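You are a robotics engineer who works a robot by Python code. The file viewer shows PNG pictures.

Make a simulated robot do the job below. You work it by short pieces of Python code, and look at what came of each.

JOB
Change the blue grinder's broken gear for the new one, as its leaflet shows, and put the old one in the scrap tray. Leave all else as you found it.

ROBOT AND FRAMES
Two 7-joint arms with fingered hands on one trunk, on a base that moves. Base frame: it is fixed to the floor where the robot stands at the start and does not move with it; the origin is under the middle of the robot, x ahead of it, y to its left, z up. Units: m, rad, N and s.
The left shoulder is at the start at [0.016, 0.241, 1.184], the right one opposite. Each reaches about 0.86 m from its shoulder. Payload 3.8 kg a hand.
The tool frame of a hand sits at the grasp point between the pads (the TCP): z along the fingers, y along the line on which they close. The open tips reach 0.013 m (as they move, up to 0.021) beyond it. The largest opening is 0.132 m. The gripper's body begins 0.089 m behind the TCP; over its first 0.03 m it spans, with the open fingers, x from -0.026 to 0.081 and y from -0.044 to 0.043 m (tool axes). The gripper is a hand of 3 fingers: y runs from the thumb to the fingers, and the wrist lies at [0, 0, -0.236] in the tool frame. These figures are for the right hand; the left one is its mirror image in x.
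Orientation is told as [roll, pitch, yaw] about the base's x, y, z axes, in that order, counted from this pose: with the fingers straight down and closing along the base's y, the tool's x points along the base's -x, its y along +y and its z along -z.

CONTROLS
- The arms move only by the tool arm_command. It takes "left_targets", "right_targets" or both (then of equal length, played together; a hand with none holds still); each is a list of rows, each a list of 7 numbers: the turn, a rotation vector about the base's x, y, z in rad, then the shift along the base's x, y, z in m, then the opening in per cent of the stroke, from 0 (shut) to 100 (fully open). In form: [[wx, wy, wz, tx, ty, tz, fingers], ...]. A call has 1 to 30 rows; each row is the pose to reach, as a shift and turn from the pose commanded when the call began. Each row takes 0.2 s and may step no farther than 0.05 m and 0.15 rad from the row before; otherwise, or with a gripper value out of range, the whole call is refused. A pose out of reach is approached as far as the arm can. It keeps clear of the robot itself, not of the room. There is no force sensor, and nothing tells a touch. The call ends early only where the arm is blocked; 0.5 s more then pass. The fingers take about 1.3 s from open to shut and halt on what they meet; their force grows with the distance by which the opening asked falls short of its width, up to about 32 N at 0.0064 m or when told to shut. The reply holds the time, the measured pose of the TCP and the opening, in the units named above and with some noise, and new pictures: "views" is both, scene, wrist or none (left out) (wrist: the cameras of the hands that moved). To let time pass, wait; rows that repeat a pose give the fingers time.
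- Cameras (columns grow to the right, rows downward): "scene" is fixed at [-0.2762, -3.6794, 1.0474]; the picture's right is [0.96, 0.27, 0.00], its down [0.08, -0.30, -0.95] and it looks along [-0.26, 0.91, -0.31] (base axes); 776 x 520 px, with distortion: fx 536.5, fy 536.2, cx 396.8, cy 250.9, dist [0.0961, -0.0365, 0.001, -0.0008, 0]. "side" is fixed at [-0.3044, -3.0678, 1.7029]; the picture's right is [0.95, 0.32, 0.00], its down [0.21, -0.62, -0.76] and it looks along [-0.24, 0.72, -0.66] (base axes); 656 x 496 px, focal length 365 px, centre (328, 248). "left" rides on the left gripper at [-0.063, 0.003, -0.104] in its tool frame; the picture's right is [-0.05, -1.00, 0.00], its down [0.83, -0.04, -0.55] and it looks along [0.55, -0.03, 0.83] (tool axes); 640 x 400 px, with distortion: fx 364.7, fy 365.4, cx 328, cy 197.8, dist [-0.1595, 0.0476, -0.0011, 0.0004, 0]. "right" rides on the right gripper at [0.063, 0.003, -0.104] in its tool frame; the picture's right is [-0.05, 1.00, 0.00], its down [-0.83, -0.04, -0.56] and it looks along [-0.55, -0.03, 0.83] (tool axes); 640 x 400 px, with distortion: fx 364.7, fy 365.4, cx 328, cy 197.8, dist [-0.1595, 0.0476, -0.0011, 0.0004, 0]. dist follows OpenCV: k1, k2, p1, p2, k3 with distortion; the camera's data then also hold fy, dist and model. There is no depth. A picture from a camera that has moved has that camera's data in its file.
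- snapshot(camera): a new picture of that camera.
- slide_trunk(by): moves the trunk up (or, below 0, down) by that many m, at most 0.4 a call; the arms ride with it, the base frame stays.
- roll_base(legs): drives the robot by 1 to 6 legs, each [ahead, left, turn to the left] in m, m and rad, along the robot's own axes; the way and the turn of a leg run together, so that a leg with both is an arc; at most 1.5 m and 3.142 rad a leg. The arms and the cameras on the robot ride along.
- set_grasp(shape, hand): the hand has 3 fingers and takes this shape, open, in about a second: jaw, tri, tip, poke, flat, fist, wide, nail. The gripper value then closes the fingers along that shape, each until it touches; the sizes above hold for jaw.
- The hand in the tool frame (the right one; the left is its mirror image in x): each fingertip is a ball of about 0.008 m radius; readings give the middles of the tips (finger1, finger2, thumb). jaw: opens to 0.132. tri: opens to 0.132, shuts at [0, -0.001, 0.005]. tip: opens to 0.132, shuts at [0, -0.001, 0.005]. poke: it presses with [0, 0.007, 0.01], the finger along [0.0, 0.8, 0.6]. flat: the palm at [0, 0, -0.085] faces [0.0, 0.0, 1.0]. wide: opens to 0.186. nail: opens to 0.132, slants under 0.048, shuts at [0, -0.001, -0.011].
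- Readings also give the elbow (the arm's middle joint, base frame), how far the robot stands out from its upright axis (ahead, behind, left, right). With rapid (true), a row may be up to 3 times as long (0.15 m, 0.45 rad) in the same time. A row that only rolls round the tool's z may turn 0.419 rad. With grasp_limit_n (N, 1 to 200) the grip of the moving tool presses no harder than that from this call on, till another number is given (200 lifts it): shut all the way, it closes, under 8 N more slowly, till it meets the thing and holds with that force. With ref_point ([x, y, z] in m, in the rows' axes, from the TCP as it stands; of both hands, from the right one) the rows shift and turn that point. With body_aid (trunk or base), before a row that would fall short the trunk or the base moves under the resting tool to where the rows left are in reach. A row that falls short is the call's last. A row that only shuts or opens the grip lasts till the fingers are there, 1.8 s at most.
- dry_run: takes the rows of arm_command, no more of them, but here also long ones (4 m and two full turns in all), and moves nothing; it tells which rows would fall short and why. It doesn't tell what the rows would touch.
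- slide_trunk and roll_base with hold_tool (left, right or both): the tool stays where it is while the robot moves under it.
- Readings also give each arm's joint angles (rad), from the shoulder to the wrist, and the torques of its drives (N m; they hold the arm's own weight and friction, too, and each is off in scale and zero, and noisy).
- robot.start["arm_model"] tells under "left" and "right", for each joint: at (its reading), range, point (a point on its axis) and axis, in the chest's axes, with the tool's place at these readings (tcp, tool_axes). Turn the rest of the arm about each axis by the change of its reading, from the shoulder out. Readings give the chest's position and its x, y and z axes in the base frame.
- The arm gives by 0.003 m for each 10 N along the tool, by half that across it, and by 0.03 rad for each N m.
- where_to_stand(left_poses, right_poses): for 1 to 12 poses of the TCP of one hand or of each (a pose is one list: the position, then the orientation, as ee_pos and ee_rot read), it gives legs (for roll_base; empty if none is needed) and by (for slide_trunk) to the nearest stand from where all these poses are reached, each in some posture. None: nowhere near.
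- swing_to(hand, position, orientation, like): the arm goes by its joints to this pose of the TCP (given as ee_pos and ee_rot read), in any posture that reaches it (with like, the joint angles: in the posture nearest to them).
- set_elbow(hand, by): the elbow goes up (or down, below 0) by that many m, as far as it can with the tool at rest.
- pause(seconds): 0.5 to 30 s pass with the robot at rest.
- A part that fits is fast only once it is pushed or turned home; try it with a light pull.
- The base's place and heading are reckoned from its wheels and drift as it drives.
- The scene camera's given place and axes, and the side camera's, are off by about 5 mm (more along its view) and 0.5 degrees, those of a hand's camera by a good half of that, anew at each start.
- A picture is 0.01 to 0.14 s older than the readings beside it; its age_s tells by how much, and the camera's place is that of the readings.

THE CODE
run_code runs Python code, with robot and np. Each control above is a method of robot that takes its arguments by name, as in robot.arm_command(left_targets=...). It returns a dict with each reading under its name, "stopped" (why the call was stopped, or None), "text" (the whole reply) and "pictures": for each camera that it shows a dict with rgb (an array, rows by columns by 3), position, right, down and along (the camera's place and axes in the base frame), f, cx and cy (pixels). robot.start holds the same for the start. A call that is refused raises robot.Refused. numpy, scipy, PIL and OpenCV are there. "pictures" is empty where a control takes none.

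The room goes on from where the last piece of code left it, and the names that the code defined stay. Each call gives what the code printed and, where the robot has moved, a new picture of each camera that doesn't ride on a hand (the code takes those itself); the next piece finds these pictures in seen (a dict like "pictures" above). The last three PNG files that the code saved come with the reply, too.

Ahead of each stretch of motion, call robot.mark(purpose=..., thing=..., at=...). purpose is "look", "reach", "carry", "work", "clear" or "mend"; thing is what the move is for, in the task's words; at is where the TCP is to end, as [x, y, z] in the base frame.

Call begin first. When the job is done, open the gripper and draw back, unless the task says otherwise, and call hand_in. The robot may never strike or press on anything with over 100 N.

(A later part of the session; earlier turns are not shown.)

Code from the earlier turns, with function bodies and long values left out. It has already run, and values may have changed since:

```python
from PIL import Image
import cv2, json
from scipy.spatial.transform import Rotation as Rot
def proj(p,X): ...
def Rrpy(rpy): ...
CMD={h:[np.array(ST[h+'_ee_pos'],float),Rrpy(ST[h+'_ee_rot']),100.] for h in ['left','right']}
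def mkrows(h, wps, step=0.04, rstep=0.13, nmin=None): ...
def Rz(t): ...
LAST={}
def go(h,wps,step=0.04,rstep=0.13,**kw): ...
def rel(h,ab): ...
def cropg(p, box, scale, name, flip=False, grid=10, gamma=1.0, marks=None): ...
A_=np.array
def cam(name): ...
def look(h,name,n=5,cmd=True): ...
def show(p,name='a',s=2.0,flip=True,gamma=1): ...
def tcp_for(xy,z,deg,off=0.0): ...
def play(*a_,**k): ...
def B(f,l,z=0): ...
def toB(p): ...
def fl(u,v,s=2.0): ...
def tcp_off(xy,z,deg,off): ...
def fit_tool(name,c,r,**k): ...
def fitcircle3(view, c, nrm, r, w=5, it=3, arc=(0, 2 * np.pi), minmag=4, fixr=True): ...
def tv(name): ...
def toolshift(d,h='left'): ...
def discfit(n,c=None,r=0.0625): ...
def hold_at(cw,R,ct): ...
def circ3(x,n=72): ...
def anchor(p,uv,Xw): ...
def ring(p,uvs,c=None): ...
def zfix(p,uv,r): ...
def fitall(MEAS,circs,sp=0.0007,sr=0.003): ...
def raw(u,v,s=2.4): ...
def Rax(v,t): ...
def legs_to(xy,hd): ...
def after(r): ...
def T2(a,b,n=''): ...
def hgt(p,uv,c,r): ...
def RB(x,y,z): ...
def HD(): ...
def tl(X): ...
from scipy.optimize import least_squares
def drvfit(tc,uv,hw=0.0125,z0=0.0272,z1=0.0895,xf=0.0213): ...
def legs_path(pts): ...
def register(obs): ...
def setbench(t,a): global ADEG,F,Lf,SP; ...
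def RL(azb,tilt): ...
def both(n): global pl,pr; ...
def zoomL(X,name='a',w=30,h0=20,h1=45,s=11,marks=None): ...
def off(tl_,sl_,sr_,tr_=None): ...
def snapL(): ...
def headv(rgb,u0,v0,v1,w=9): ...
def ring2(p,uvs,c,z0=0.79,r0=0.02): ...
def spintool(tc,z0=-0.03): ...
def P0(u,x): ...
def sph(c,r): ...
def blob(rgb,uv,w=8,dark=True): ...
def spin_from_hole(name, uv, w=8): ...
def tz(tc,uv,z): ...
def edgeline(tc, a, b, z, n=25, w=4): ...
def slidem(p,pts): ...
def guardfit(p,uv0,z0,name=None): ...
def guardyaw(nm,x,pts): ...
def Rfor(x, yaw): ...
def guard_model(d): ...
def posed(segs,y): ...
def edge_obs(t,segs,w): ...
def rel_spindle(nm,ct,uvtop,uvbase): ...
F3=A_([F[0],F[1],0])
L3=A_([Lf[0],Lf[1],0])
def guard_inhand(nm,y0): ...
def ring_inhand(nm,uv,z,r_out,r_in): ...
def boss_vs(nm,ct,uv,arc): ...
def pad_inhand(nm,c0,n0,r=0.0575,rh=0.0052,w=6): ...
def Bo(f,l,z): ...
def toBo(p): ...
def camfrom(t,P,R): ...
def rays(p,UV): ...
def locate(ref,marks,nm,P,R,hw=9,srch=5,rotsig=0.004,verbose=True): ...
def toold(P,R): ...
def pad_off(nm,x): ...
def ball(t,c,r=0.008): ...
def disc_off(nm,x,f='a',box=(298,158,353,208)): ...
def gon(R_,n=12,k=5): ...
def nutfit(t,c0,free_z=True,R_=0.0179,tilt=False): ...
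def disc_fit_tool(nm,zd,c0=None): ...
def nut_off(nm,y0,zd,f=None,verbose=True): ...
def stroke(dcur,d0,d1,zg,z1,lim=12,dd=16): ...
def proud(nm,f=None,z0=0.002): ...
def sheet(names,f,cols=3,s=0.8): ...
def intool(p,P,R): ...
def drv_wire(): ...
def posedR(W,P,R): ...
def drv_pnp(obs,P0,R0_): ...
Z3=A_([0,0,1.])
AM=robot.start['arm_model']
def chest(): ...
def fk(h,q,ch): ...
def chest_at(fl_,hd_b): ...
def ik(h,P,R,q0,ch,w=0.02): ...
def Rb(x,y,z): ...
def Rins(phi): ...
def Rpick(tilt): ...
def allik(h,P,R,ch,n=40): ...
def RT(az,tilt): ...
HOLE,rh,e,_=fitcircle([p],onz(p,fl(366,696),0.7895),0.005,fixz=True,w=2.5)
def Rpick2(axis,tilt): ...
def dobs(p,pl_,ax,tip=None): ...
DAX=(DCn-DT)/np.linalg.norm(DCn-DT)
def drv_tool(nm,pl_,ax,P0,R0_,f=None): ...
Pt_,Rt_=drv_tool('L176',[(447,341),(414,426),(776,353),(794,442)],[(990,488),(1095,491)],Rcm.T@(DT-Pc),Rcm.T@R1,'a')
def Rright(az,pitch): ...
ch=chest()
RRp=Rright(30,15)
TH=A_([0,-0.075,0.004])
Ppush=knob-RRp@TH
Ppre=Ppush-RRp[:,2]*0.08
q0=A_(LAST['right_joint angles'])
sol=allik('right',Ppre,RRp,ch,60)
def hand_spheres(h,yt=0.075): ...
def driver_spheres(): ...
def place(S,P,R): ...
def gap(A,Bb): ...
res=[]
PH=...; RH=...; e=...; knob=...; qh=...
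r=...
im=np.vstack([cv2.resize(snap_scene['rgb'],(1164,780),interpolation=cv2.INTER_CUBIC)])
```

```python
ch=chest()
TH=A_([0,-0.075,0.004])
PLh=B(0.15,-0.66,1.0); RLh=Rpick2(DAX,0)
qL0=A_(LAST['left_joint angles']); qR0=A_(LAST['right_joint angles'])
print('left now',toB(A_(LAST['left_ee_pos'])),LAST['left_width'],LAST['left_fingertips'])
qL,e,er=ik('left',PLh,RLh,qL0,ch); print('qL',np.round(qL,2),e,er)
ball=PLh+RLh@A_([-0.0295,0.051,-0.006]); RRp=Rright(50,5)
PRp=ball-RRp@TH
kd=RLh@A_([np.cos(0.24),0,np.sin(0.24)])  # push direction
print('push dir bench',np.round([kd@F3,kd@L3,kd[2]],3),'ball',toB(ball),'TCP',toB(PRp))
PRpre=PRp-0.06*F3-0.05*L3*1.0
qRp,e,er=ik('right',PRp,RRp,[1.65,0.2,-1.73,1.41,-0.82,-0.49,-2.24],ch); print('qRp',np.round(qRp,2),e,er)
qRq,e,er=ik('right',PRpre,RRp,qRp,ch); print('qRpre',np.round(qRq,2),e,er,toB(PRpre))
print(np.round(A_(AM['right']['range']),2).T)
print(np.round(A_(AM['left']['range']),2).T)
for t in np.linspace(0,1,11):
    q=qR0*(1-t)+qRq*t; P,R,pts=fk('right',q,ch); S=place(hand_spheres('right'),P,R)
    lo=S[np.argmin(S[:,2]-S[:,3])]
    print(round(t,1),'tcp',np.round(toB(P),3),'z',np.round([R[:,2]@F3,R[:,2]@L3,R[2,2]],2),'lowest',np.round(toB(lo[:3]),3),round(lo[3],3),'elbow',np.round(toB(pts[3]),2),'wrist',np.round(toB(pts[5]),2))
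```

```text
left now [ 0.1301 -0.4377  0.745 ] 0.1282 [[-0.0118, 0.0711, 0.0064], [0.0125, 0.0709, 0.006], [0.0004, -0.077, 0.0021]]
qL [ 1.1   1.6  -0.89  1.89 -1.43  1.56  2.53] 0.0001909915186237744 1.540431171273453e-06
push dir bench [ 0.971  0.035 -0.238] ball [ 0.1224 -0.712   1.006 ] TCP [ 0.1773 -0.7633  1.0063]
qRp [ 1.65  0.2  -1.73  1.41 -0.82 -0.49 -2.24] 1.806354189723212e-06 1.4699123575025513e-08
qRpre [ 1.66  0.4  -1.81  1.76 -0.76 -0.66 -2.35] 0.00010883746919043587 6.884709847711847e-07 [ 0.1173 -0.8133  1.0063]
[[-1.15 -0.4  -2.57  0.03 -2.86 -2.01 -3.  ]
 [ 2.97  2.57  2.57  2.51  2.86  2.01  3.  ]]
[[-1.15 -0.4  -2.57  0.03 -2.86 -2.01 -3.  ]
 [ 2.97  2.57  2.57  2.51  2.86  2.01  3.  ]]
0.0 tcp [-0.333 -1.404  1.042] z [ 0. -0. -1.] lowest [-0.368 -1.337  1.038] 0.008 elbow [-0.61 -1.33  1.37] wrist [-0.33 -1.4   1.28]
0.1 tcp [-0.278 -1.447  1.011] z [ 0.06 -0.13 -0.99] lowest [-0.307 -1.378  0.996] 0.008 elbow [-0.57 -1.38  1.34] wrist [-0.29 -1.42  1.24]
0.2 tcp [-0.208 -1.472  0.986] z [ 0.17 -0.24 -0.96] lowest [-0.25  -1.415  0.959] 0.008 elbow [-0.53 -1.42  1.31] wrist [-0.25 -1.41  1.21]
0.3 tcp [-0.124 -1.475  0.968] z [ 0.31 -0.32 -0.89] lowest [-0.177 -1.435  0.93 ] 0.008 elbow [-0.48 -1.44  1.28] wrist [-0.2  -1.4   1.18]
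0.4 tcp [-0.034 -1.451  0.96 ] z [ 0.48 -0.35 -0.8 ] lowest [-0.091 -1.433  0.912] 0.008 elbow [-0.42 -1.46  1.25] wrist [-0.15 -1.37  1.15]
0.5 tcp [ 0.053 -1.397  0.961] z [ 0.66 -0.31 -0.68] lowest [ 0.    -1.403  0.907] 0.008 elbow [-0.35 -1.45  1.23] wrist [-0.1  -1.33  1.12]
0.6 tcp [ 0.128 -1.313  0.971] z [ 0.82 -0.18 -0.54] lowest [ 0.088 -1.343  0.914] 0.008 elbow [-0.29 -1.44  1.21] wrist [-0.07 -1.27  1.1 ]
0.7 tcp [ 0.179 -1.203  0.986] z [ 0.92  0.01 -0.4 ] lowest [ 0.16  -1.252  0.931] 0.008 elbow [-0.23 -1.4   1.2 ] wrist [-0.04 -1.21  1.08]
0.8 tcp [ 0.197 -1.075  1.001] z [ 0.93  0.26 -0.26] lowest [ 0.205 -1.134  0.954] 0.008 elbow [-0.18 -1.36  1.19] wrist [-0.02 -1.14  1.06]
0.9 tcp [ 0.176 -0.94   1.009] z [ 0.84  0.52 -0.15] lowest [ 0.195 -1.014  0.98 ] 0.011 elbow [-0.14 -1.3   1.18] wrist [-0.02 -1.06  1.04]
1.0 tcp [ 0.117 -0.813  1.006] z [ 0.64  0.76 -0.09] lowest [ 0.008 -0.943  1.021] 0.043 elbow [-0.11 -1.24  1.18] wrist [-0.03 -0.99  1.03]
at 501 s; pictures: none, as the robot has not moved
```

```python
def rpy_of(R):
    R0_=Rrpy([0,0,0]); return Rot.from_matrix(R@R0_.T).as_euler('xyz')
print(np.abs(Rrpy(rpy_of(RRp))-RRp).max())
robot.mark(purpose='mend',thing='powered screwdriver (direction slide)',at=[float(x) for x in PRpre])
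r=robot.swing_to(hand='right',position=[float(x) for x in PRpre],orientation=[float(x) for x in rpy_of(RRp)],like=[float(x) for x in qRq])
cl=[CMD['left'][0].copy(),CMD['left'][1].copy()]
after(r); print(r['time'],r['left_fingertips'])
print('left moved',np.round((CMD['left'][0]-cl[0])*1000,1))
CMD['left'][0],CMD['left'][1]=cl
CMD['right'][0],CMD['right'][1]=PRpre.copy(),RRp.copy()
pl=look('left','L179'); pr=look('right','R179')
show(pl,'a',2.0,gamma=0.8); show(pr,'b',2.0,gamma=0.8)
```

```text
6.106226635438361e-16
None base [0.3886, -0.6063, -0.073] bench [-0.363 -0.904  0.   ] chest [0.3758, -0.6049, 1.1834] [0.9897, -0.0687, -0.1259]
left [0.7392, -0.0247, 0.7441] [0.001, -0.088, -2.83] [ 0.131 -0.438  0.744] 0.1252 [0.595, 1.541, -1.145, 1.339, -1.349, 0.976, 1.817] elbow [-0.083 -0.413  1.164]
right [0.8272, -0.3894, 1.0053] [-0.032, 1.479, -2.032] [ 0.117 -0.813  1.005] 0.1317 [1.651, 0.4, -1.799, 1.763, -0.747, -0.646, -2.363] elbow [-0.111 -1.241  1.176]
507.2 [[-0.0125, 0.0683, 0.0062], [0.012, 0.0688, 0.0051], [-0.0007, -0.0786, 0.0023]]
left moved [-0.3 -1.1 -0.5]
at 507 s; pictures: scene, side, a.png, b.png
```

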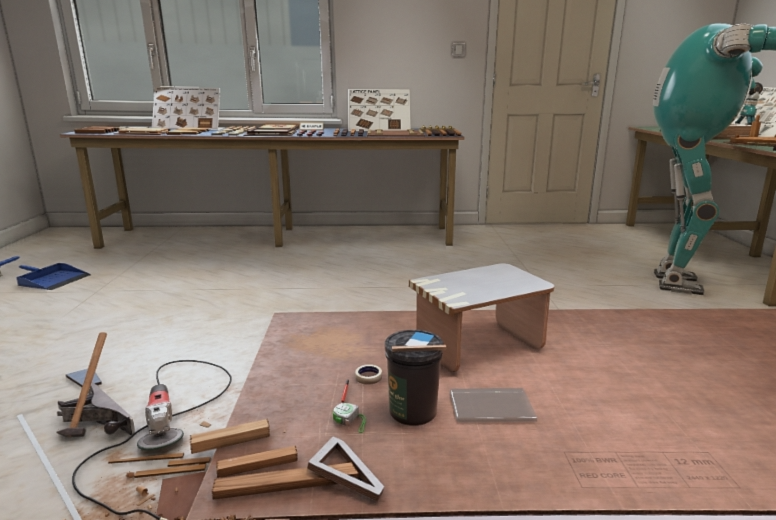

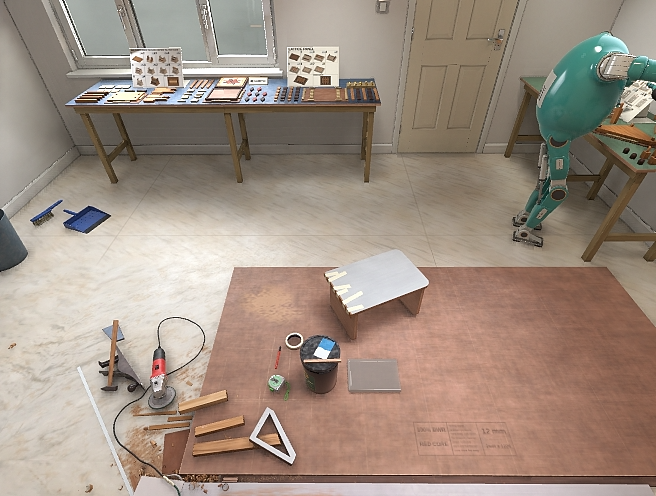

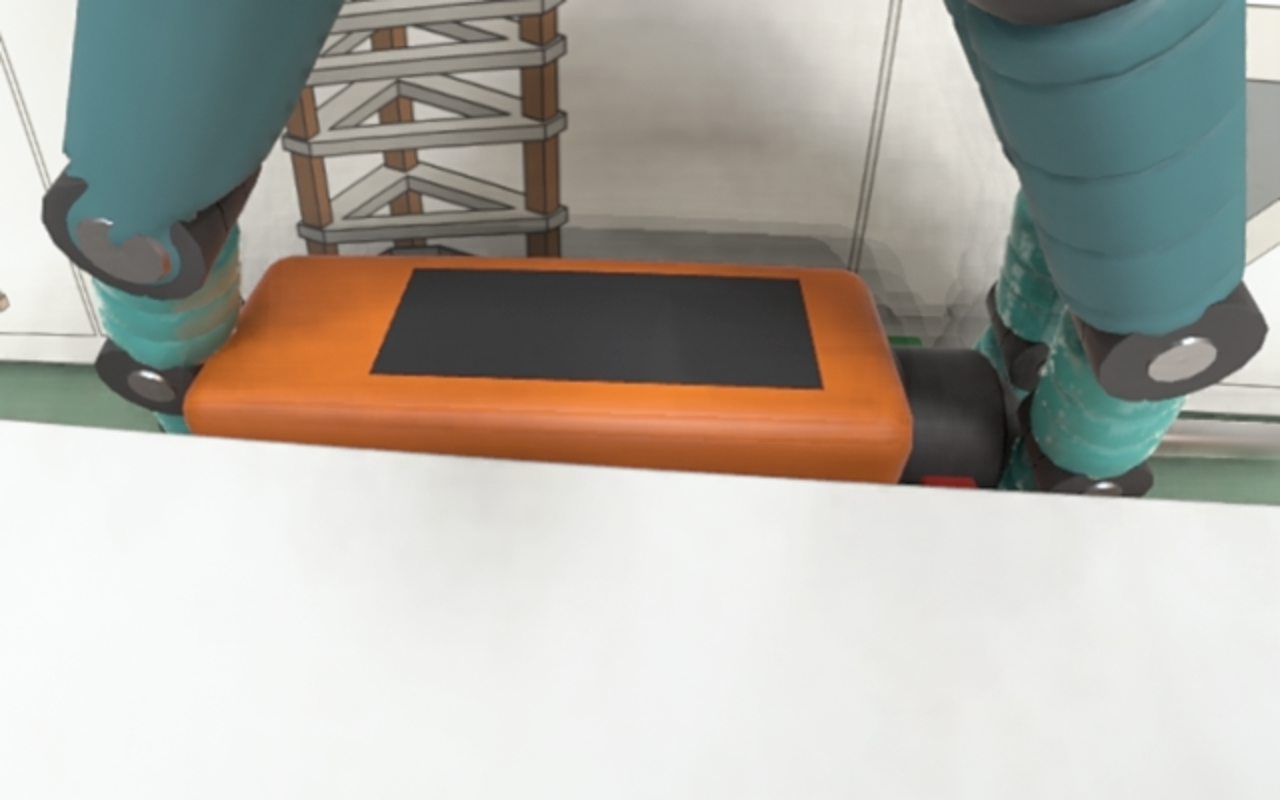

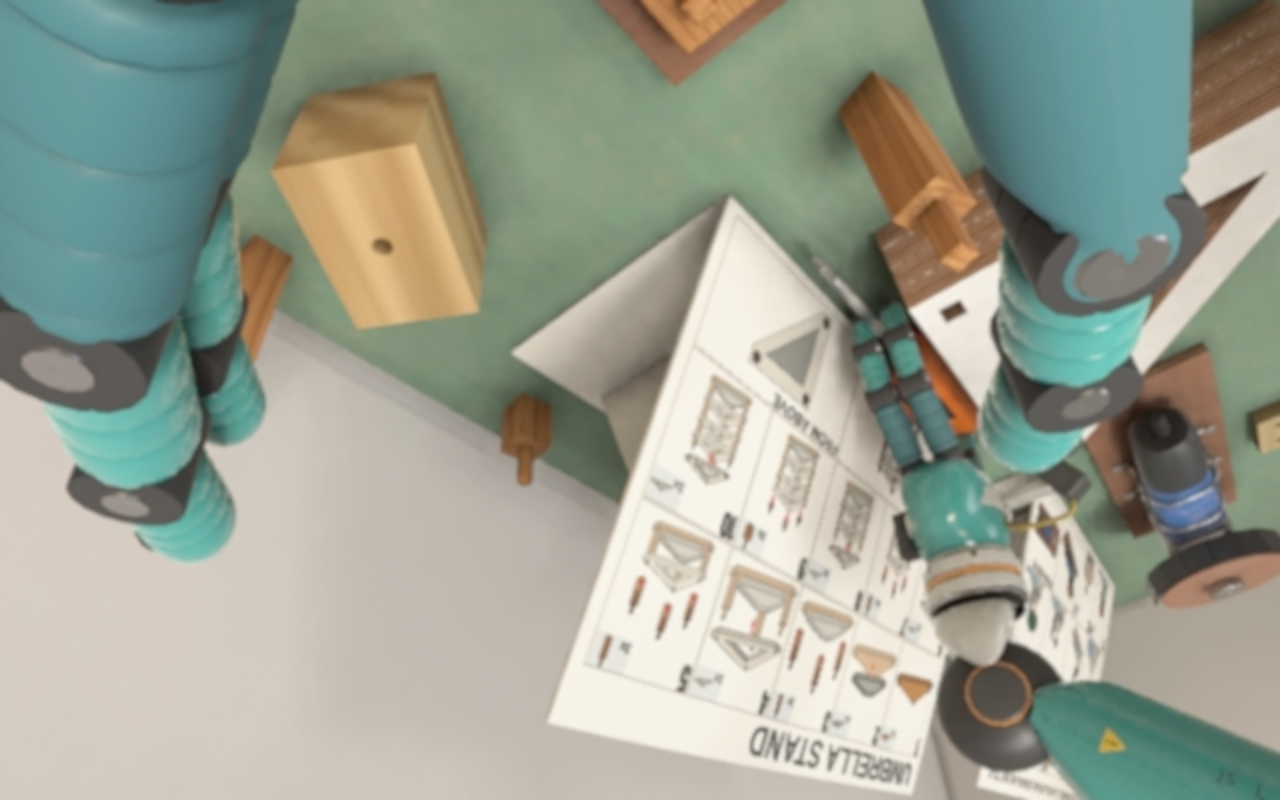

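```python
P0_=CMD['left'][0].copy()
robot.mark(purpose='mend',thing='powered screwdriver',at=[float(x) for x in P0_+0.11*Z3+0.018*F3])
r=go('left',[(P0_+0.008*Z3+0.001*F3,None,0,1),(P0_+0.03*Z3+0.005*F3,None,0,2),(P0_+0.11*Z3+0.018*F3,None,0,3)],grasp_limit_n=26)
print(r['time'],r['left_width'],r['left_fingertips'])
pl=look('left','L180'); pr=look('right','R180')
show(pl,'a',2.0,gamma=0.8); show(pr,'b',2.0,flip=False,gamma=0.9)
```

```text
left t 508.9 pos [ 0.7586 -0.0206  0.8517] rot [ 0.001 -0.09  -2.833] err mm [ 1.7 -1.9 -2.9] rerr [-0.002  0.002 -0.   ] w 0.1255 
  q [0.695, 1.707, -1.066, 1.426, -1.285, 1.173, 1.813] 
  tau [8.07, 16.88, 8.02, -2.98, 0.12, 0.18, -0.17]
508.9 0.1255 [[-0.0125, 0.0683, 0.0062], [0.0123, 0.0675, 0.0062], [-0.0008, -0.0793, 0.0017]]
at 509 s; pictures: scene, side, a.png, b.png
```

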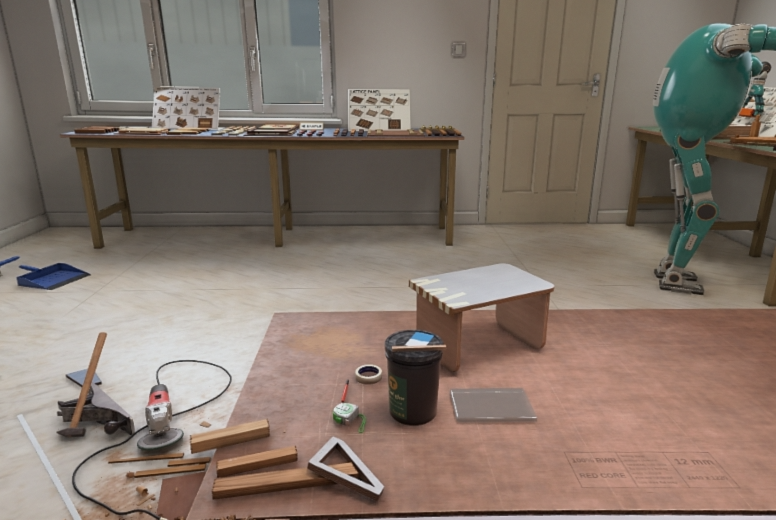

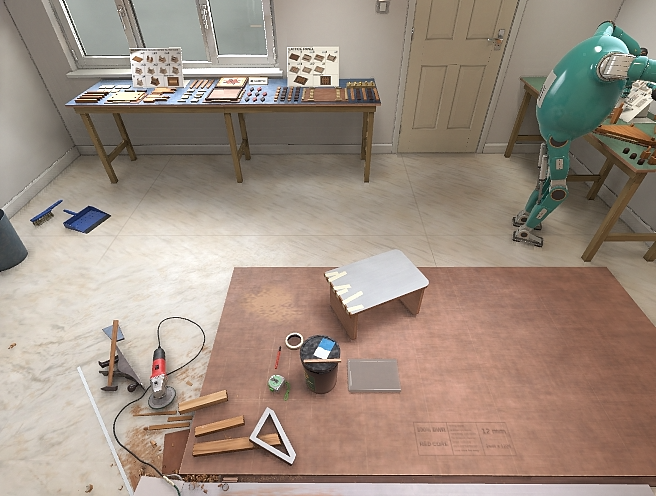

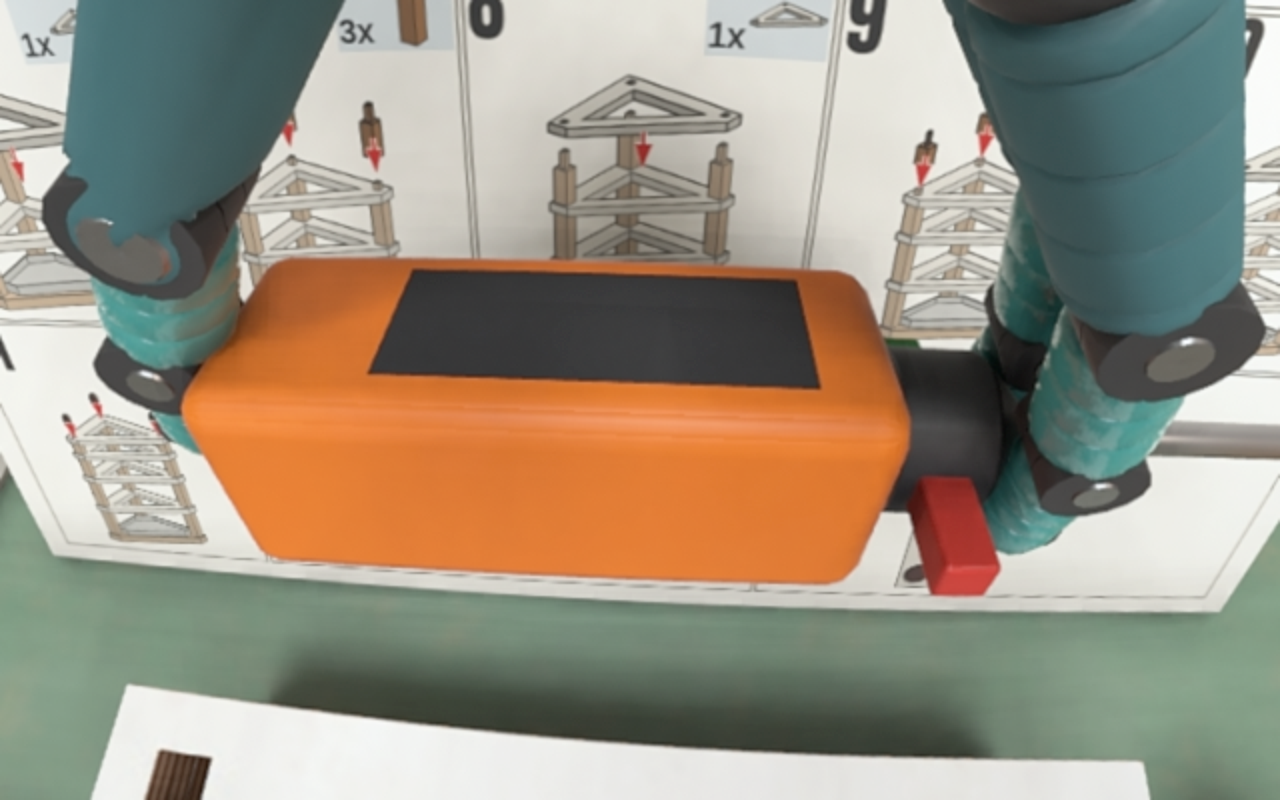

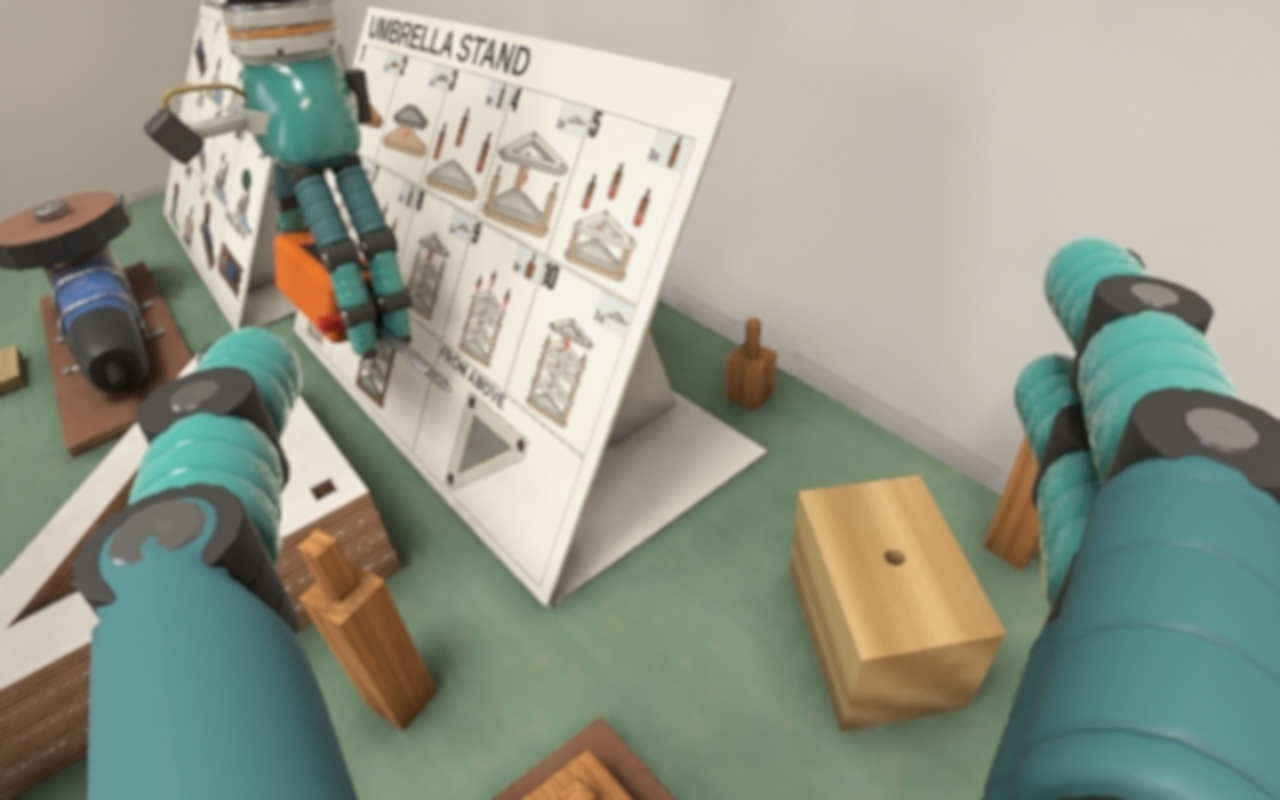

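```python
Pt_,Rt_=drv_tool('L180',[(413,270),(371,373),(797,281),(819,388)],[(1200,439),(1275,442)],Pt_,Rt_,'a')
print(Pt_,Rt_)
cropg(tv('L180'),(100,70,240,220),7,'b',flip=True,gamma=0.8,marks=[proj(tv('L180'),w) for w in posedR(drv_wire(),Pt_,Rt_)])
cropg(cam('R180'),(380,220,520,380),6,'c',marks=[proj(cam('R180'),HOLE)])
```

```text
res [-0.9  0.2  0.8  0.6  0.3 -0.8 -0.3 -0.7  0.4  0.4]
L180 top [  0.6 -69.7  -0.7] cone [ 0.7 68.3 -0.8] tip [  0.8 154.3  -0.8] red dir [-0.979  0.001 -0.203]
[ 0.0006 -0.0697 -0.0007] [[ 0.2029 -0.9792  0.001 ]
 [-0.0008  0.0008  1.    ]
 [-0.9792 -0.2029 -0.0006]]
at 509 s; pictures: a.png, b.png, c.png
```

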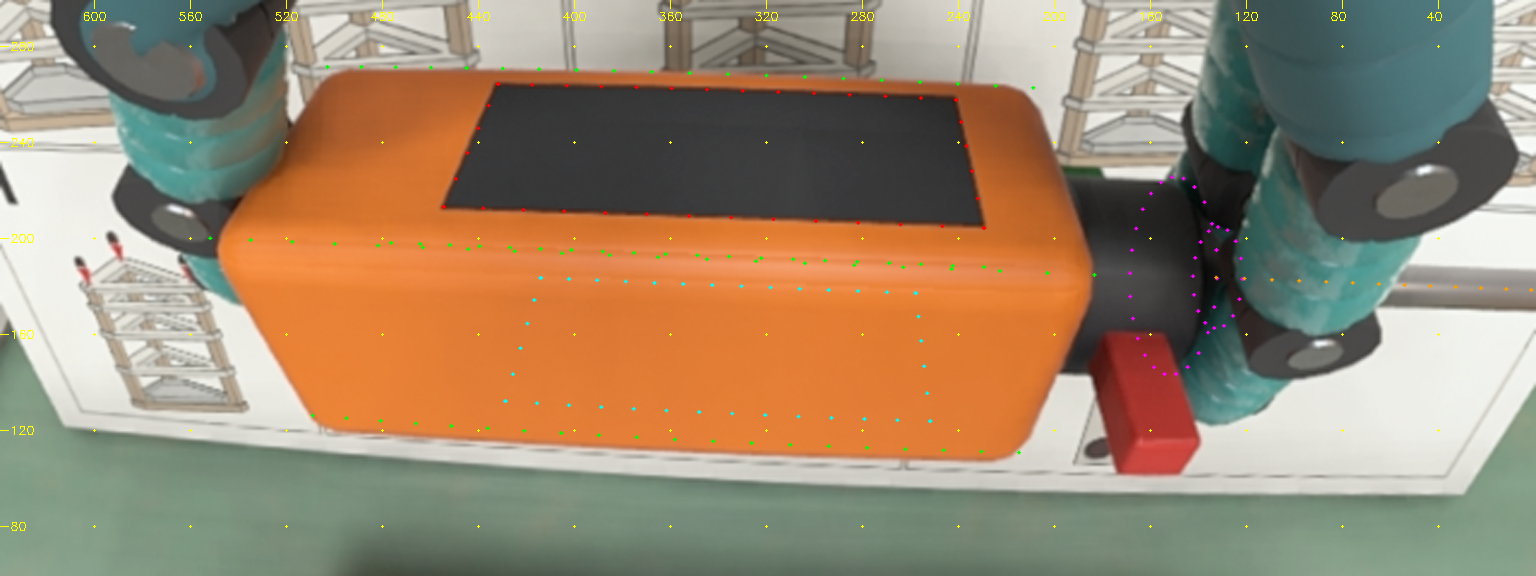

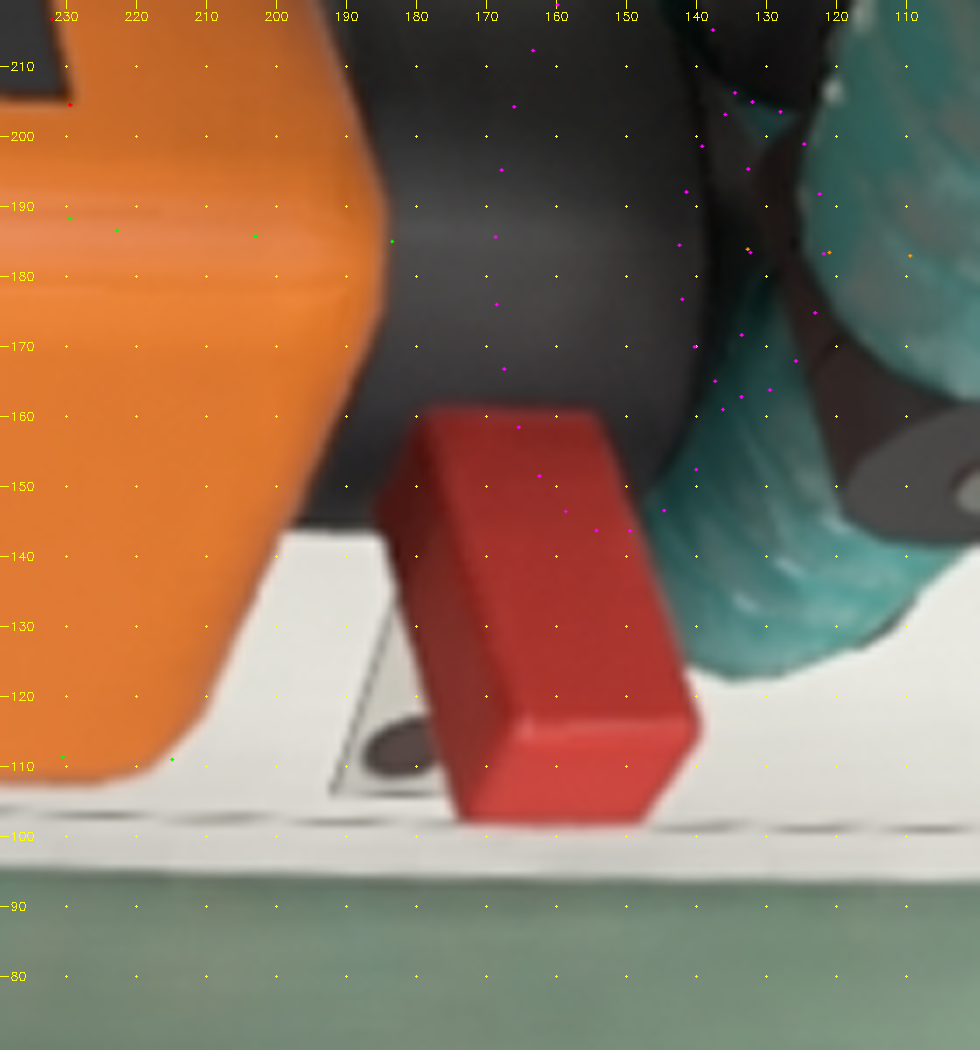

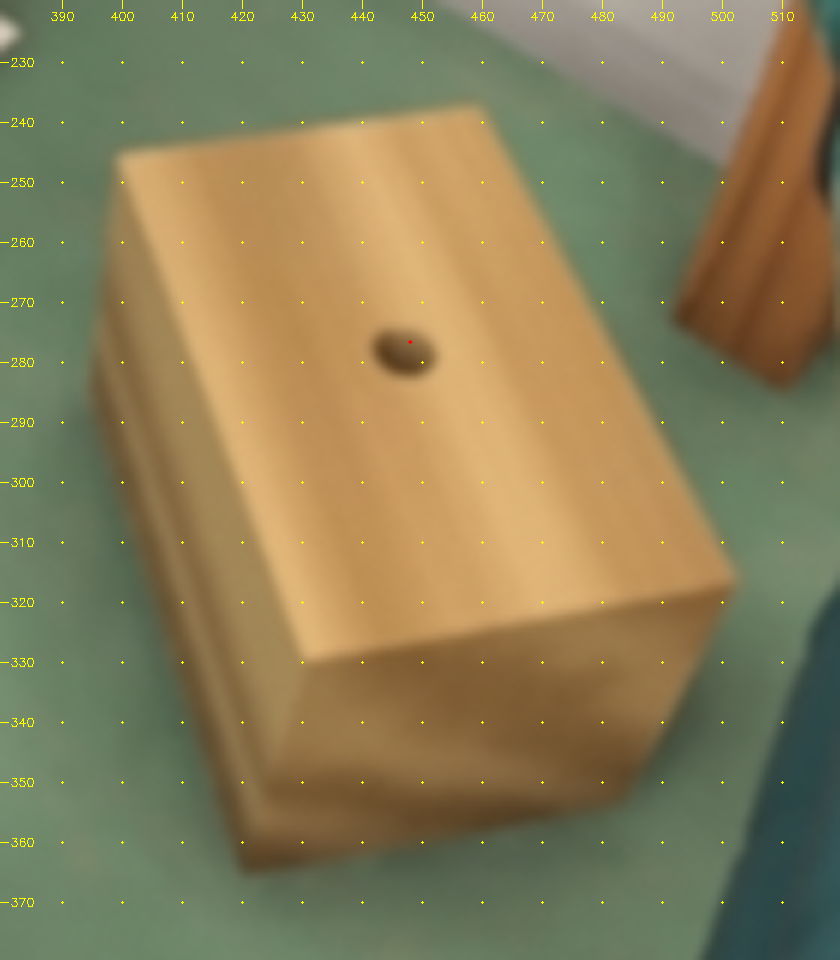

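```python
t=tv('L180')
def fk_(v):
    d,w,s0,s1=v; X=A_([[w,d,s0],[w,d,s1],[-w,d,s0],[-w,d,s1]])@Rt_.T+Pt_
    return (proj(t,X)-A_([(164.5,115.5),(139.5,115.5),(173.7,102),(148,102)])).ravel()
s=least_squares(fk_,[0.0315,0.004,0.117,0.125]); print(np.round(s.x*1000,1),np.round(s.fun,1))
KN=s.x.copy()
kt=Pt_+Rt_@A_([0,KN[0],(KN[2]+KN[3])/2]); print('knob face in left tool',np.round(kt*1000,1),'dir',Rt_[:,1])
ch=chest()
# hand gaps along the push and on the left hand's way in
def gaps(PL,RL,PR,RR):
    SL=place(hand_spheres('left',0.073),PL,RL); SD=place(driver_spheres(),PL,RL); SR=place(hand_spheres('right'),PR,RR)
    th=SR[:12]; rest=SR[12:]
    return np.round([gap(SL,th)*1000,gap(SL,rest)*1000,gap(SD,SR[1:12])*1000,gap(SD,rest)*1000],1)
PLn,RLn=CMD['left'][0].copy(),CMD['left'][1].copy()
for u in np.linspace(0,1,6):
    P=PLn*(1-u)+PLh*u; print(round(u,1),np.round(toB(P),3),gaps(P,RLh,PRpre,RRp))
for d in [0.06,0.04,0.02,0.012,0.008,0.0,-0.002]:
    ball=PLh+RLh@(kt+Rt_[:,1]*d); PR=ball-RRp@TH; print(d,np.round(toB(PR),3),gaps(PLh,RLh,PR,RRp))
print(LAST['right_fingertips'])
```

```text
[ 31.3   3.7 116.2 124.1] [ 0.5  0.2 -0.4 -0.2 -0.5  0.1  0.4 -0.2]
knob face in left tool [-29.9  50.5  -7.1] dir [-0.9792  0.0008 -0.2029]
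0.0 [ 0.149 -0.437  0.855] [262.6 342.  239.  290.3]
0.2 [ 0.149 -0.482  0.884] [213.1 292.1 191.7 237.5]
0.4 [ 0.15  -0.526  0.913] [165.6 243.6 148.1 185. ]
0.6 [ 0.15  -0.571  0.942] [122.2 195.8 112.3 133. ]
0.8 [ 0.15  -0.615  0.971] [ 86.  148.8  92.1  82.3]
1.0 [ 0.15 -0.66  1.  ] [ 64.2 102.9  84.6  37.4]
0.06 [ 0.118 -0.765  1.02 ] [60.5 56.2 69.4  5. ]
0.04 [ 0.138 -0.764  1.016] [43.1 61.  50.8 12.8]
0.02 [ 0.157 -0.764  1.012] [27.2 70.1 32.9 16.6]
0.012 [ 0.165 -0.763  1.01 ] [21.  74.7 25.4 17.8]
0.008 [ 0.169 -0.763  1.009] [18.1 76.6 21.4 18.5]
0.0 [ 0.177 -0.763  1.007] [12.7 72.5 13.4 18.3]
-0.002 [ 0.179 -0.763  1.007] [11.3 71.5 11.4 18.5]
[[0.0119, 0.0738, 0.005], [-0.0115, 0.074, 0.0049], [0.0004, -0.0749, 0.0043]]
at 509 s; pictures: none, as the robot has not moved
```

```python
ball0=PLh+RLh@(kt+Rt_[:,1]*0.020); PR1=ball0-RRp@TH
Lrows=mkrows('left',[(PLh*0.95+PLn*0.05+0.003*Z3,RLh,0,7),(PLh,RLh,0,2),(PLh,RLh,0,1)])
Rrows=mkrows('right',[(PRpre,RRp,100,5),(PR1*0.8+PRpre*0.2,RRp,100,3),(PR1,RRp,100,2)])
for a_,b_ in zip(Lrows,Rrows): print(gaps(a_[0],a_[1],b_[0],b_[1]))
d=robot.dry_run(left_targets=rel('left',Lrows),right_targets=rel('right',Rrows)); print(d['text'])
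```

```text
[229.8 308.2 206.3 254.3]
[196.7 274.6 175.  218.3]
[164.7 241.8 145.9 182.6]
[134.7 209.2 120.4 147.1]
[107.5 176.8 101.  112.1]
[ 67.4 133.5  80.5  69.6]
[39.1 92.4 60.4 39.3]
[28.9 79.1 43.8 30.6]
[28.4 71.9 37.6 21.3]
[27.2 70.1 32.9 16.6]
every row is in reach
left fingertips at the last pose, as now bent (base frame): [[0.826, -0.303, 0.993], [0.849, -0.295, 0.993], [0.793, -0.159, 0.997]]
right fingertips at the last pose, as now bent (base frame): [[0.922, -0.356, 1.023], [0.921, -0.358, 0.999], [0.786, -0.296, 1.011]]
at 509 s; pictures: scene, side
```

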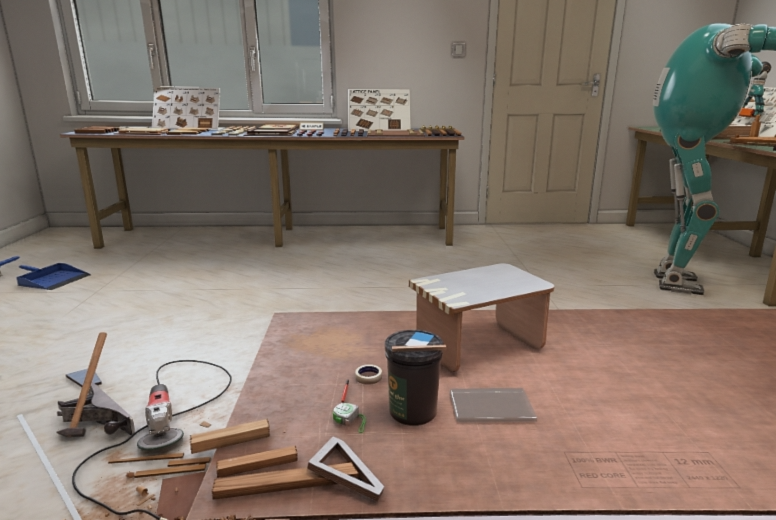

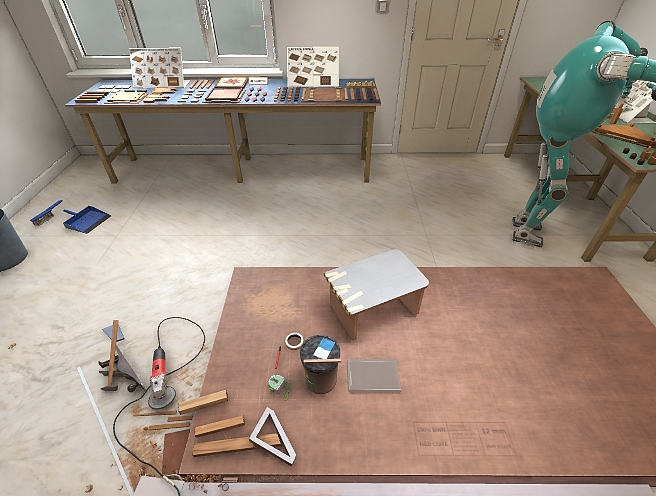

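```python
robot.mark(purpose='mend',thing='powered screwdriver (direction slide)',at=[float(x) for x in PLh])
r=play(left=Lrows,right=Rrows)
print(r['left_fingertips'],r['right_fingertips'],r['chest position'])
pl=look('left','L181'); pr=look('right','R181')
tb=A_(LAST['right_ee_pos'])+Rrpy(LAST['right_ee_rot'])@A_(LAST['right_fingertips'][2])
print('thumb in left tool',np.round(Rrpy(LAST['left_ee_rot']).T@(tb-A_(LAST['left_ee_pos']))*1000,1),'want',np.round((kt+Rt_[:,1]*0.02)*1000,1))
show(pl,'a',2.0,gamma=0.8); show(pr,'b',2.0,flip=False,gamma=0.9)
```

```text
left t 511.4 pos [ 0.8179 -0.2337  1.0009] rot [ 0.001 -0.002 -2.835] err mm [ 0.4 -0.4  0.9] rerr [-0.002  0.002 -0.002] w 0.1242 
  q [1.082, 1.592, -0.853, 1.888, -1.433, 1.576, 2.534] 
  tau [10.09, 10.3, 9.82, -1.78, 0.08, -0.05, -0.19]
right t 511.4 pos [ 0.8511 -0.3316  1.0121] rot [ 0.041  1.484 -1.956] err mm [-1.2 -0.5  0.6] rerr [-0.001 -0.003 -0.   ] w 0.1317 
  q [1.672, 0.236, -1.751, 1.522, -0.73, -0.557, -2.325] 
  tau [15.95, 4.85, 6.25, 0.15, -0.24, -0.73, 0.0]
[[-0.0121, 0.0645, 0.0072], [0.0119, 0.0635, 0.0067], [0.0002, -0.0799, 0.0013]] [[0.0119, 0.0738, 0.005], [-0.0115, 0.074, 0.0049], [0.0004, -0.0749, 0.0043]] [0.3759, -0.6043, 1.1834]
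thumb in left tool [-50.7  50.1 -10.8] want [-49.5  50.5 -11.2]
at 511 s; pictures: scene, side, a.png, b.png
```

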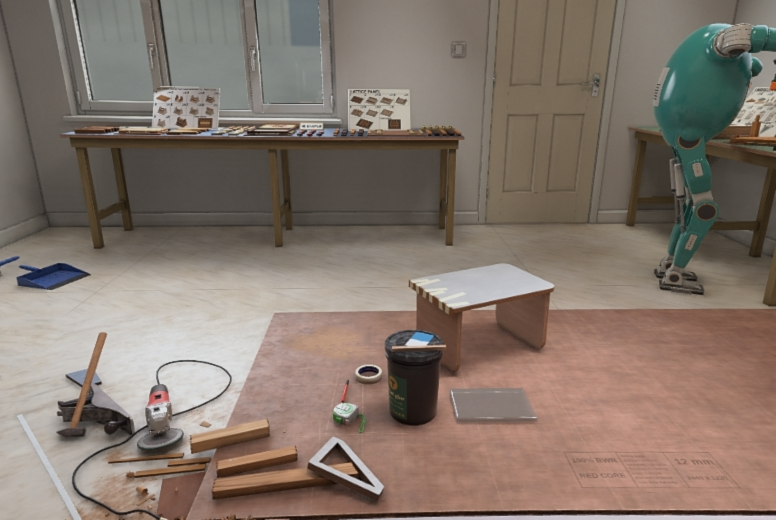

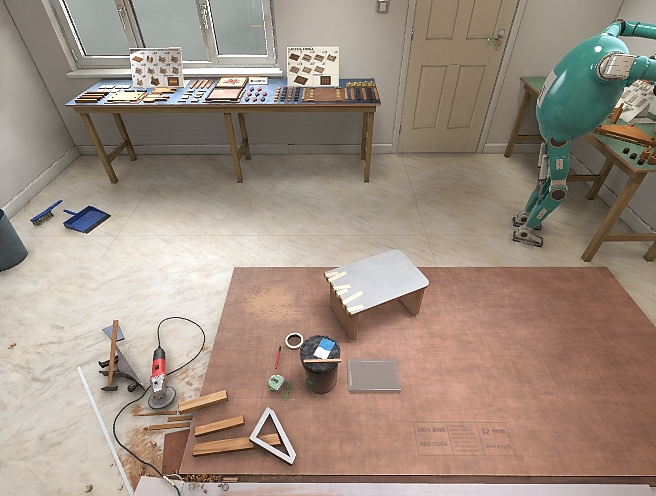

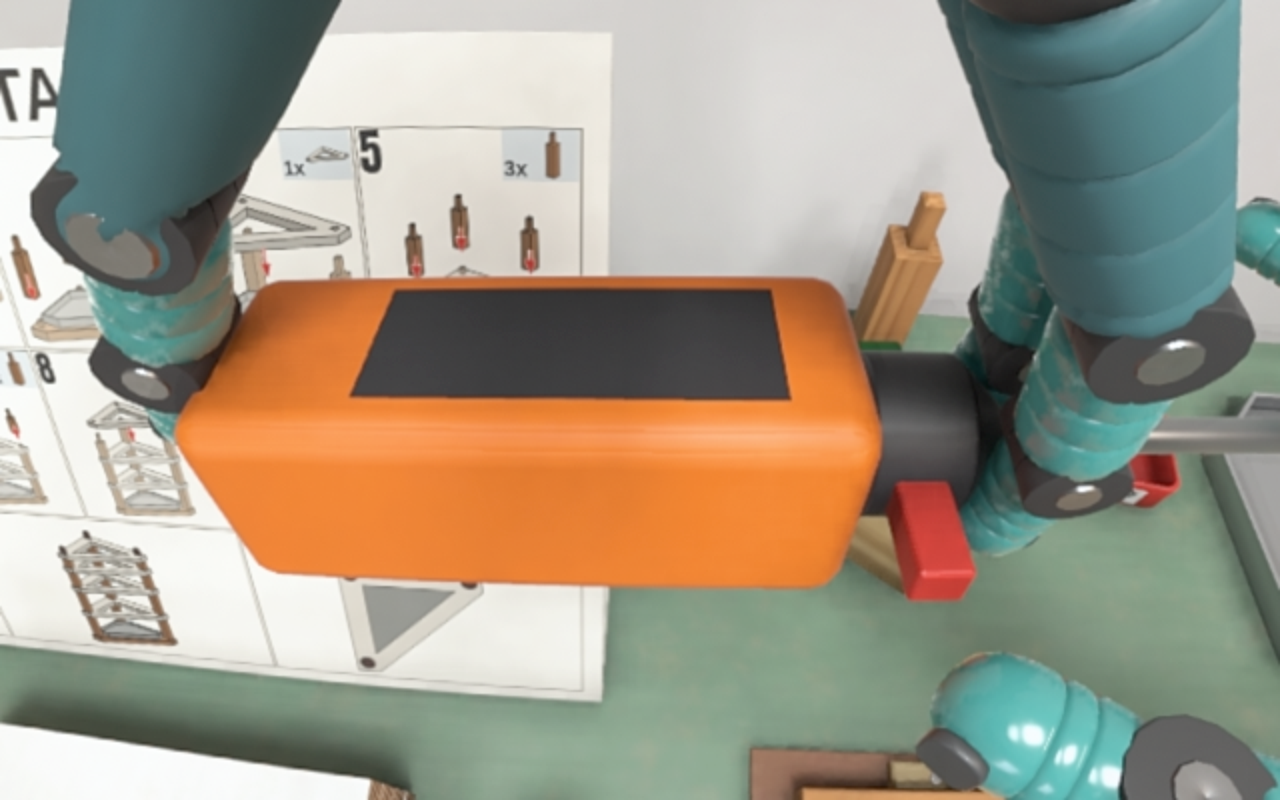

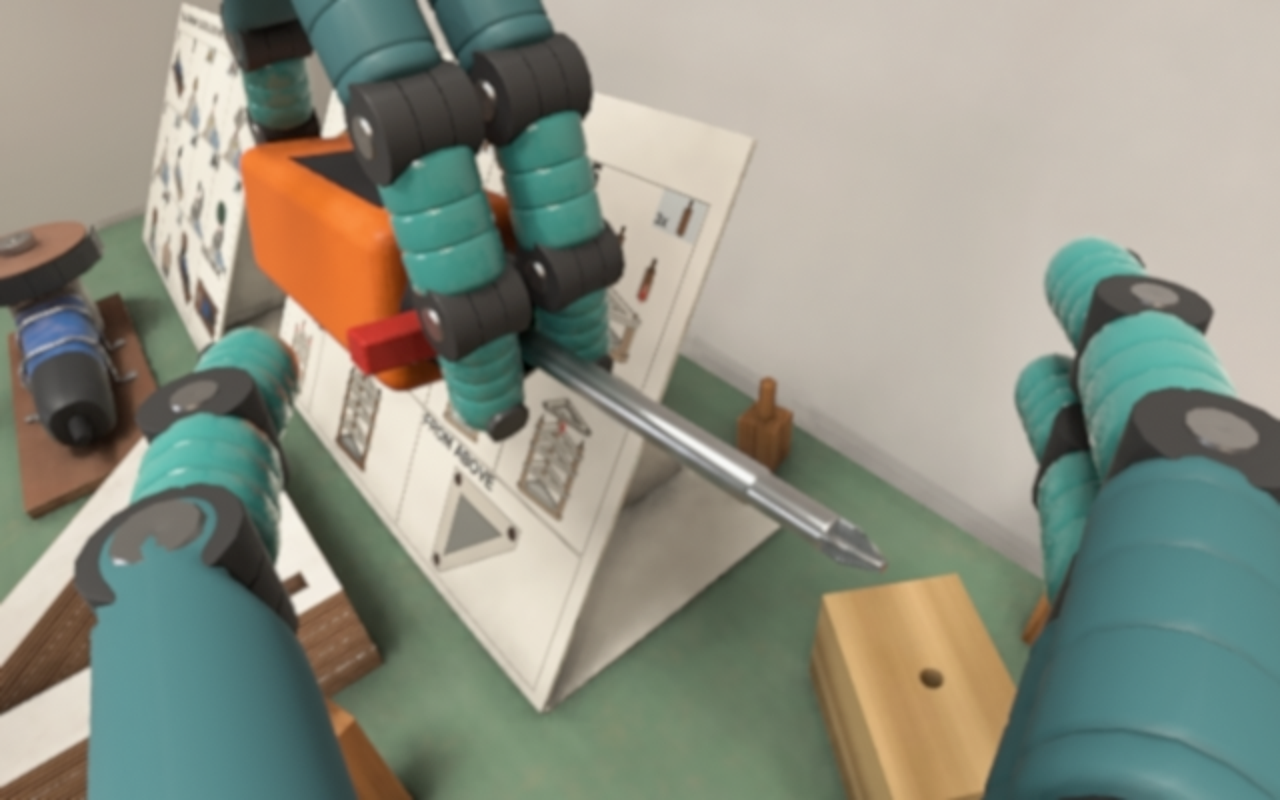

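```python
Pt_0,Rt_0=Pt_.copy(),Rt_.copy()
Pt_,Rt_=drv_tool('L181',[(393,290),(352,395),(772,290),(791,399)],[(1180,434),(1275,436)],Pt_,Rt_,'a')
print(np.round(Rt_,3))
PLm,RLm=A_(LAST['left_ee_pos']),Rrpy(LAST['left_ee_rot'])
Pw=PLm+RLm@Pt_; Rw=RLm@Rt_
knob=A_([[sx*KN[1],KN[0],s_] for sx in(1,-1) for s_ in KN[2:]])
tb=A_(LAST['right_ee_pos'])+Rrpy(LAST['right_ee_rot'])@A_(LAST['right_fingertips'][2])
def ballring(p,c,r=0.008):
    d=c-p['position']; d/=np.linalg.norm(d); a=np.cross(d,[0,0.3,1]); a/=np.linalg.norm(a); b=np.cross(d,a)
    return proj(p,[c+r*(np.cos(t)*a+np.sin(t)*b) for t in np.linspace(0,2*np.pi,30)])
p=cam('R181'); cropg(p,(60,50,460,300),3.5,'b',grid=20,marks=[proj(p,w) for w in posedR(drv_wire(),Pw,Rw)]+[proj(p,knob@Rw.T+Pw),ballring(p,tb)])
p=cam('L181'); cropg(p,(60,0,240,200),5,'c',flip=True,gamma=0.8,marks=[proj(p,knob@Rw.T+Pw),ballring(p,tb)])
```

```text
res [-1.   0.4  0.9  0.4  0.4 -0.7 -0.3 -0.6  0.1  0.6]
L181 top [ -1.5 -73.    3.4] cone [ 1.1 65.   0.5] tip [  2.8 150.9  -1.3] red dir [-0.981  0.014 -0.194]
[[ 0.193 -0.981  0.019]
 [-0.024  0.014  1.   ]
 [-0.981 -0.194 -0.021]]
at 511 s; pictures: a.png, b.png, c.png
```

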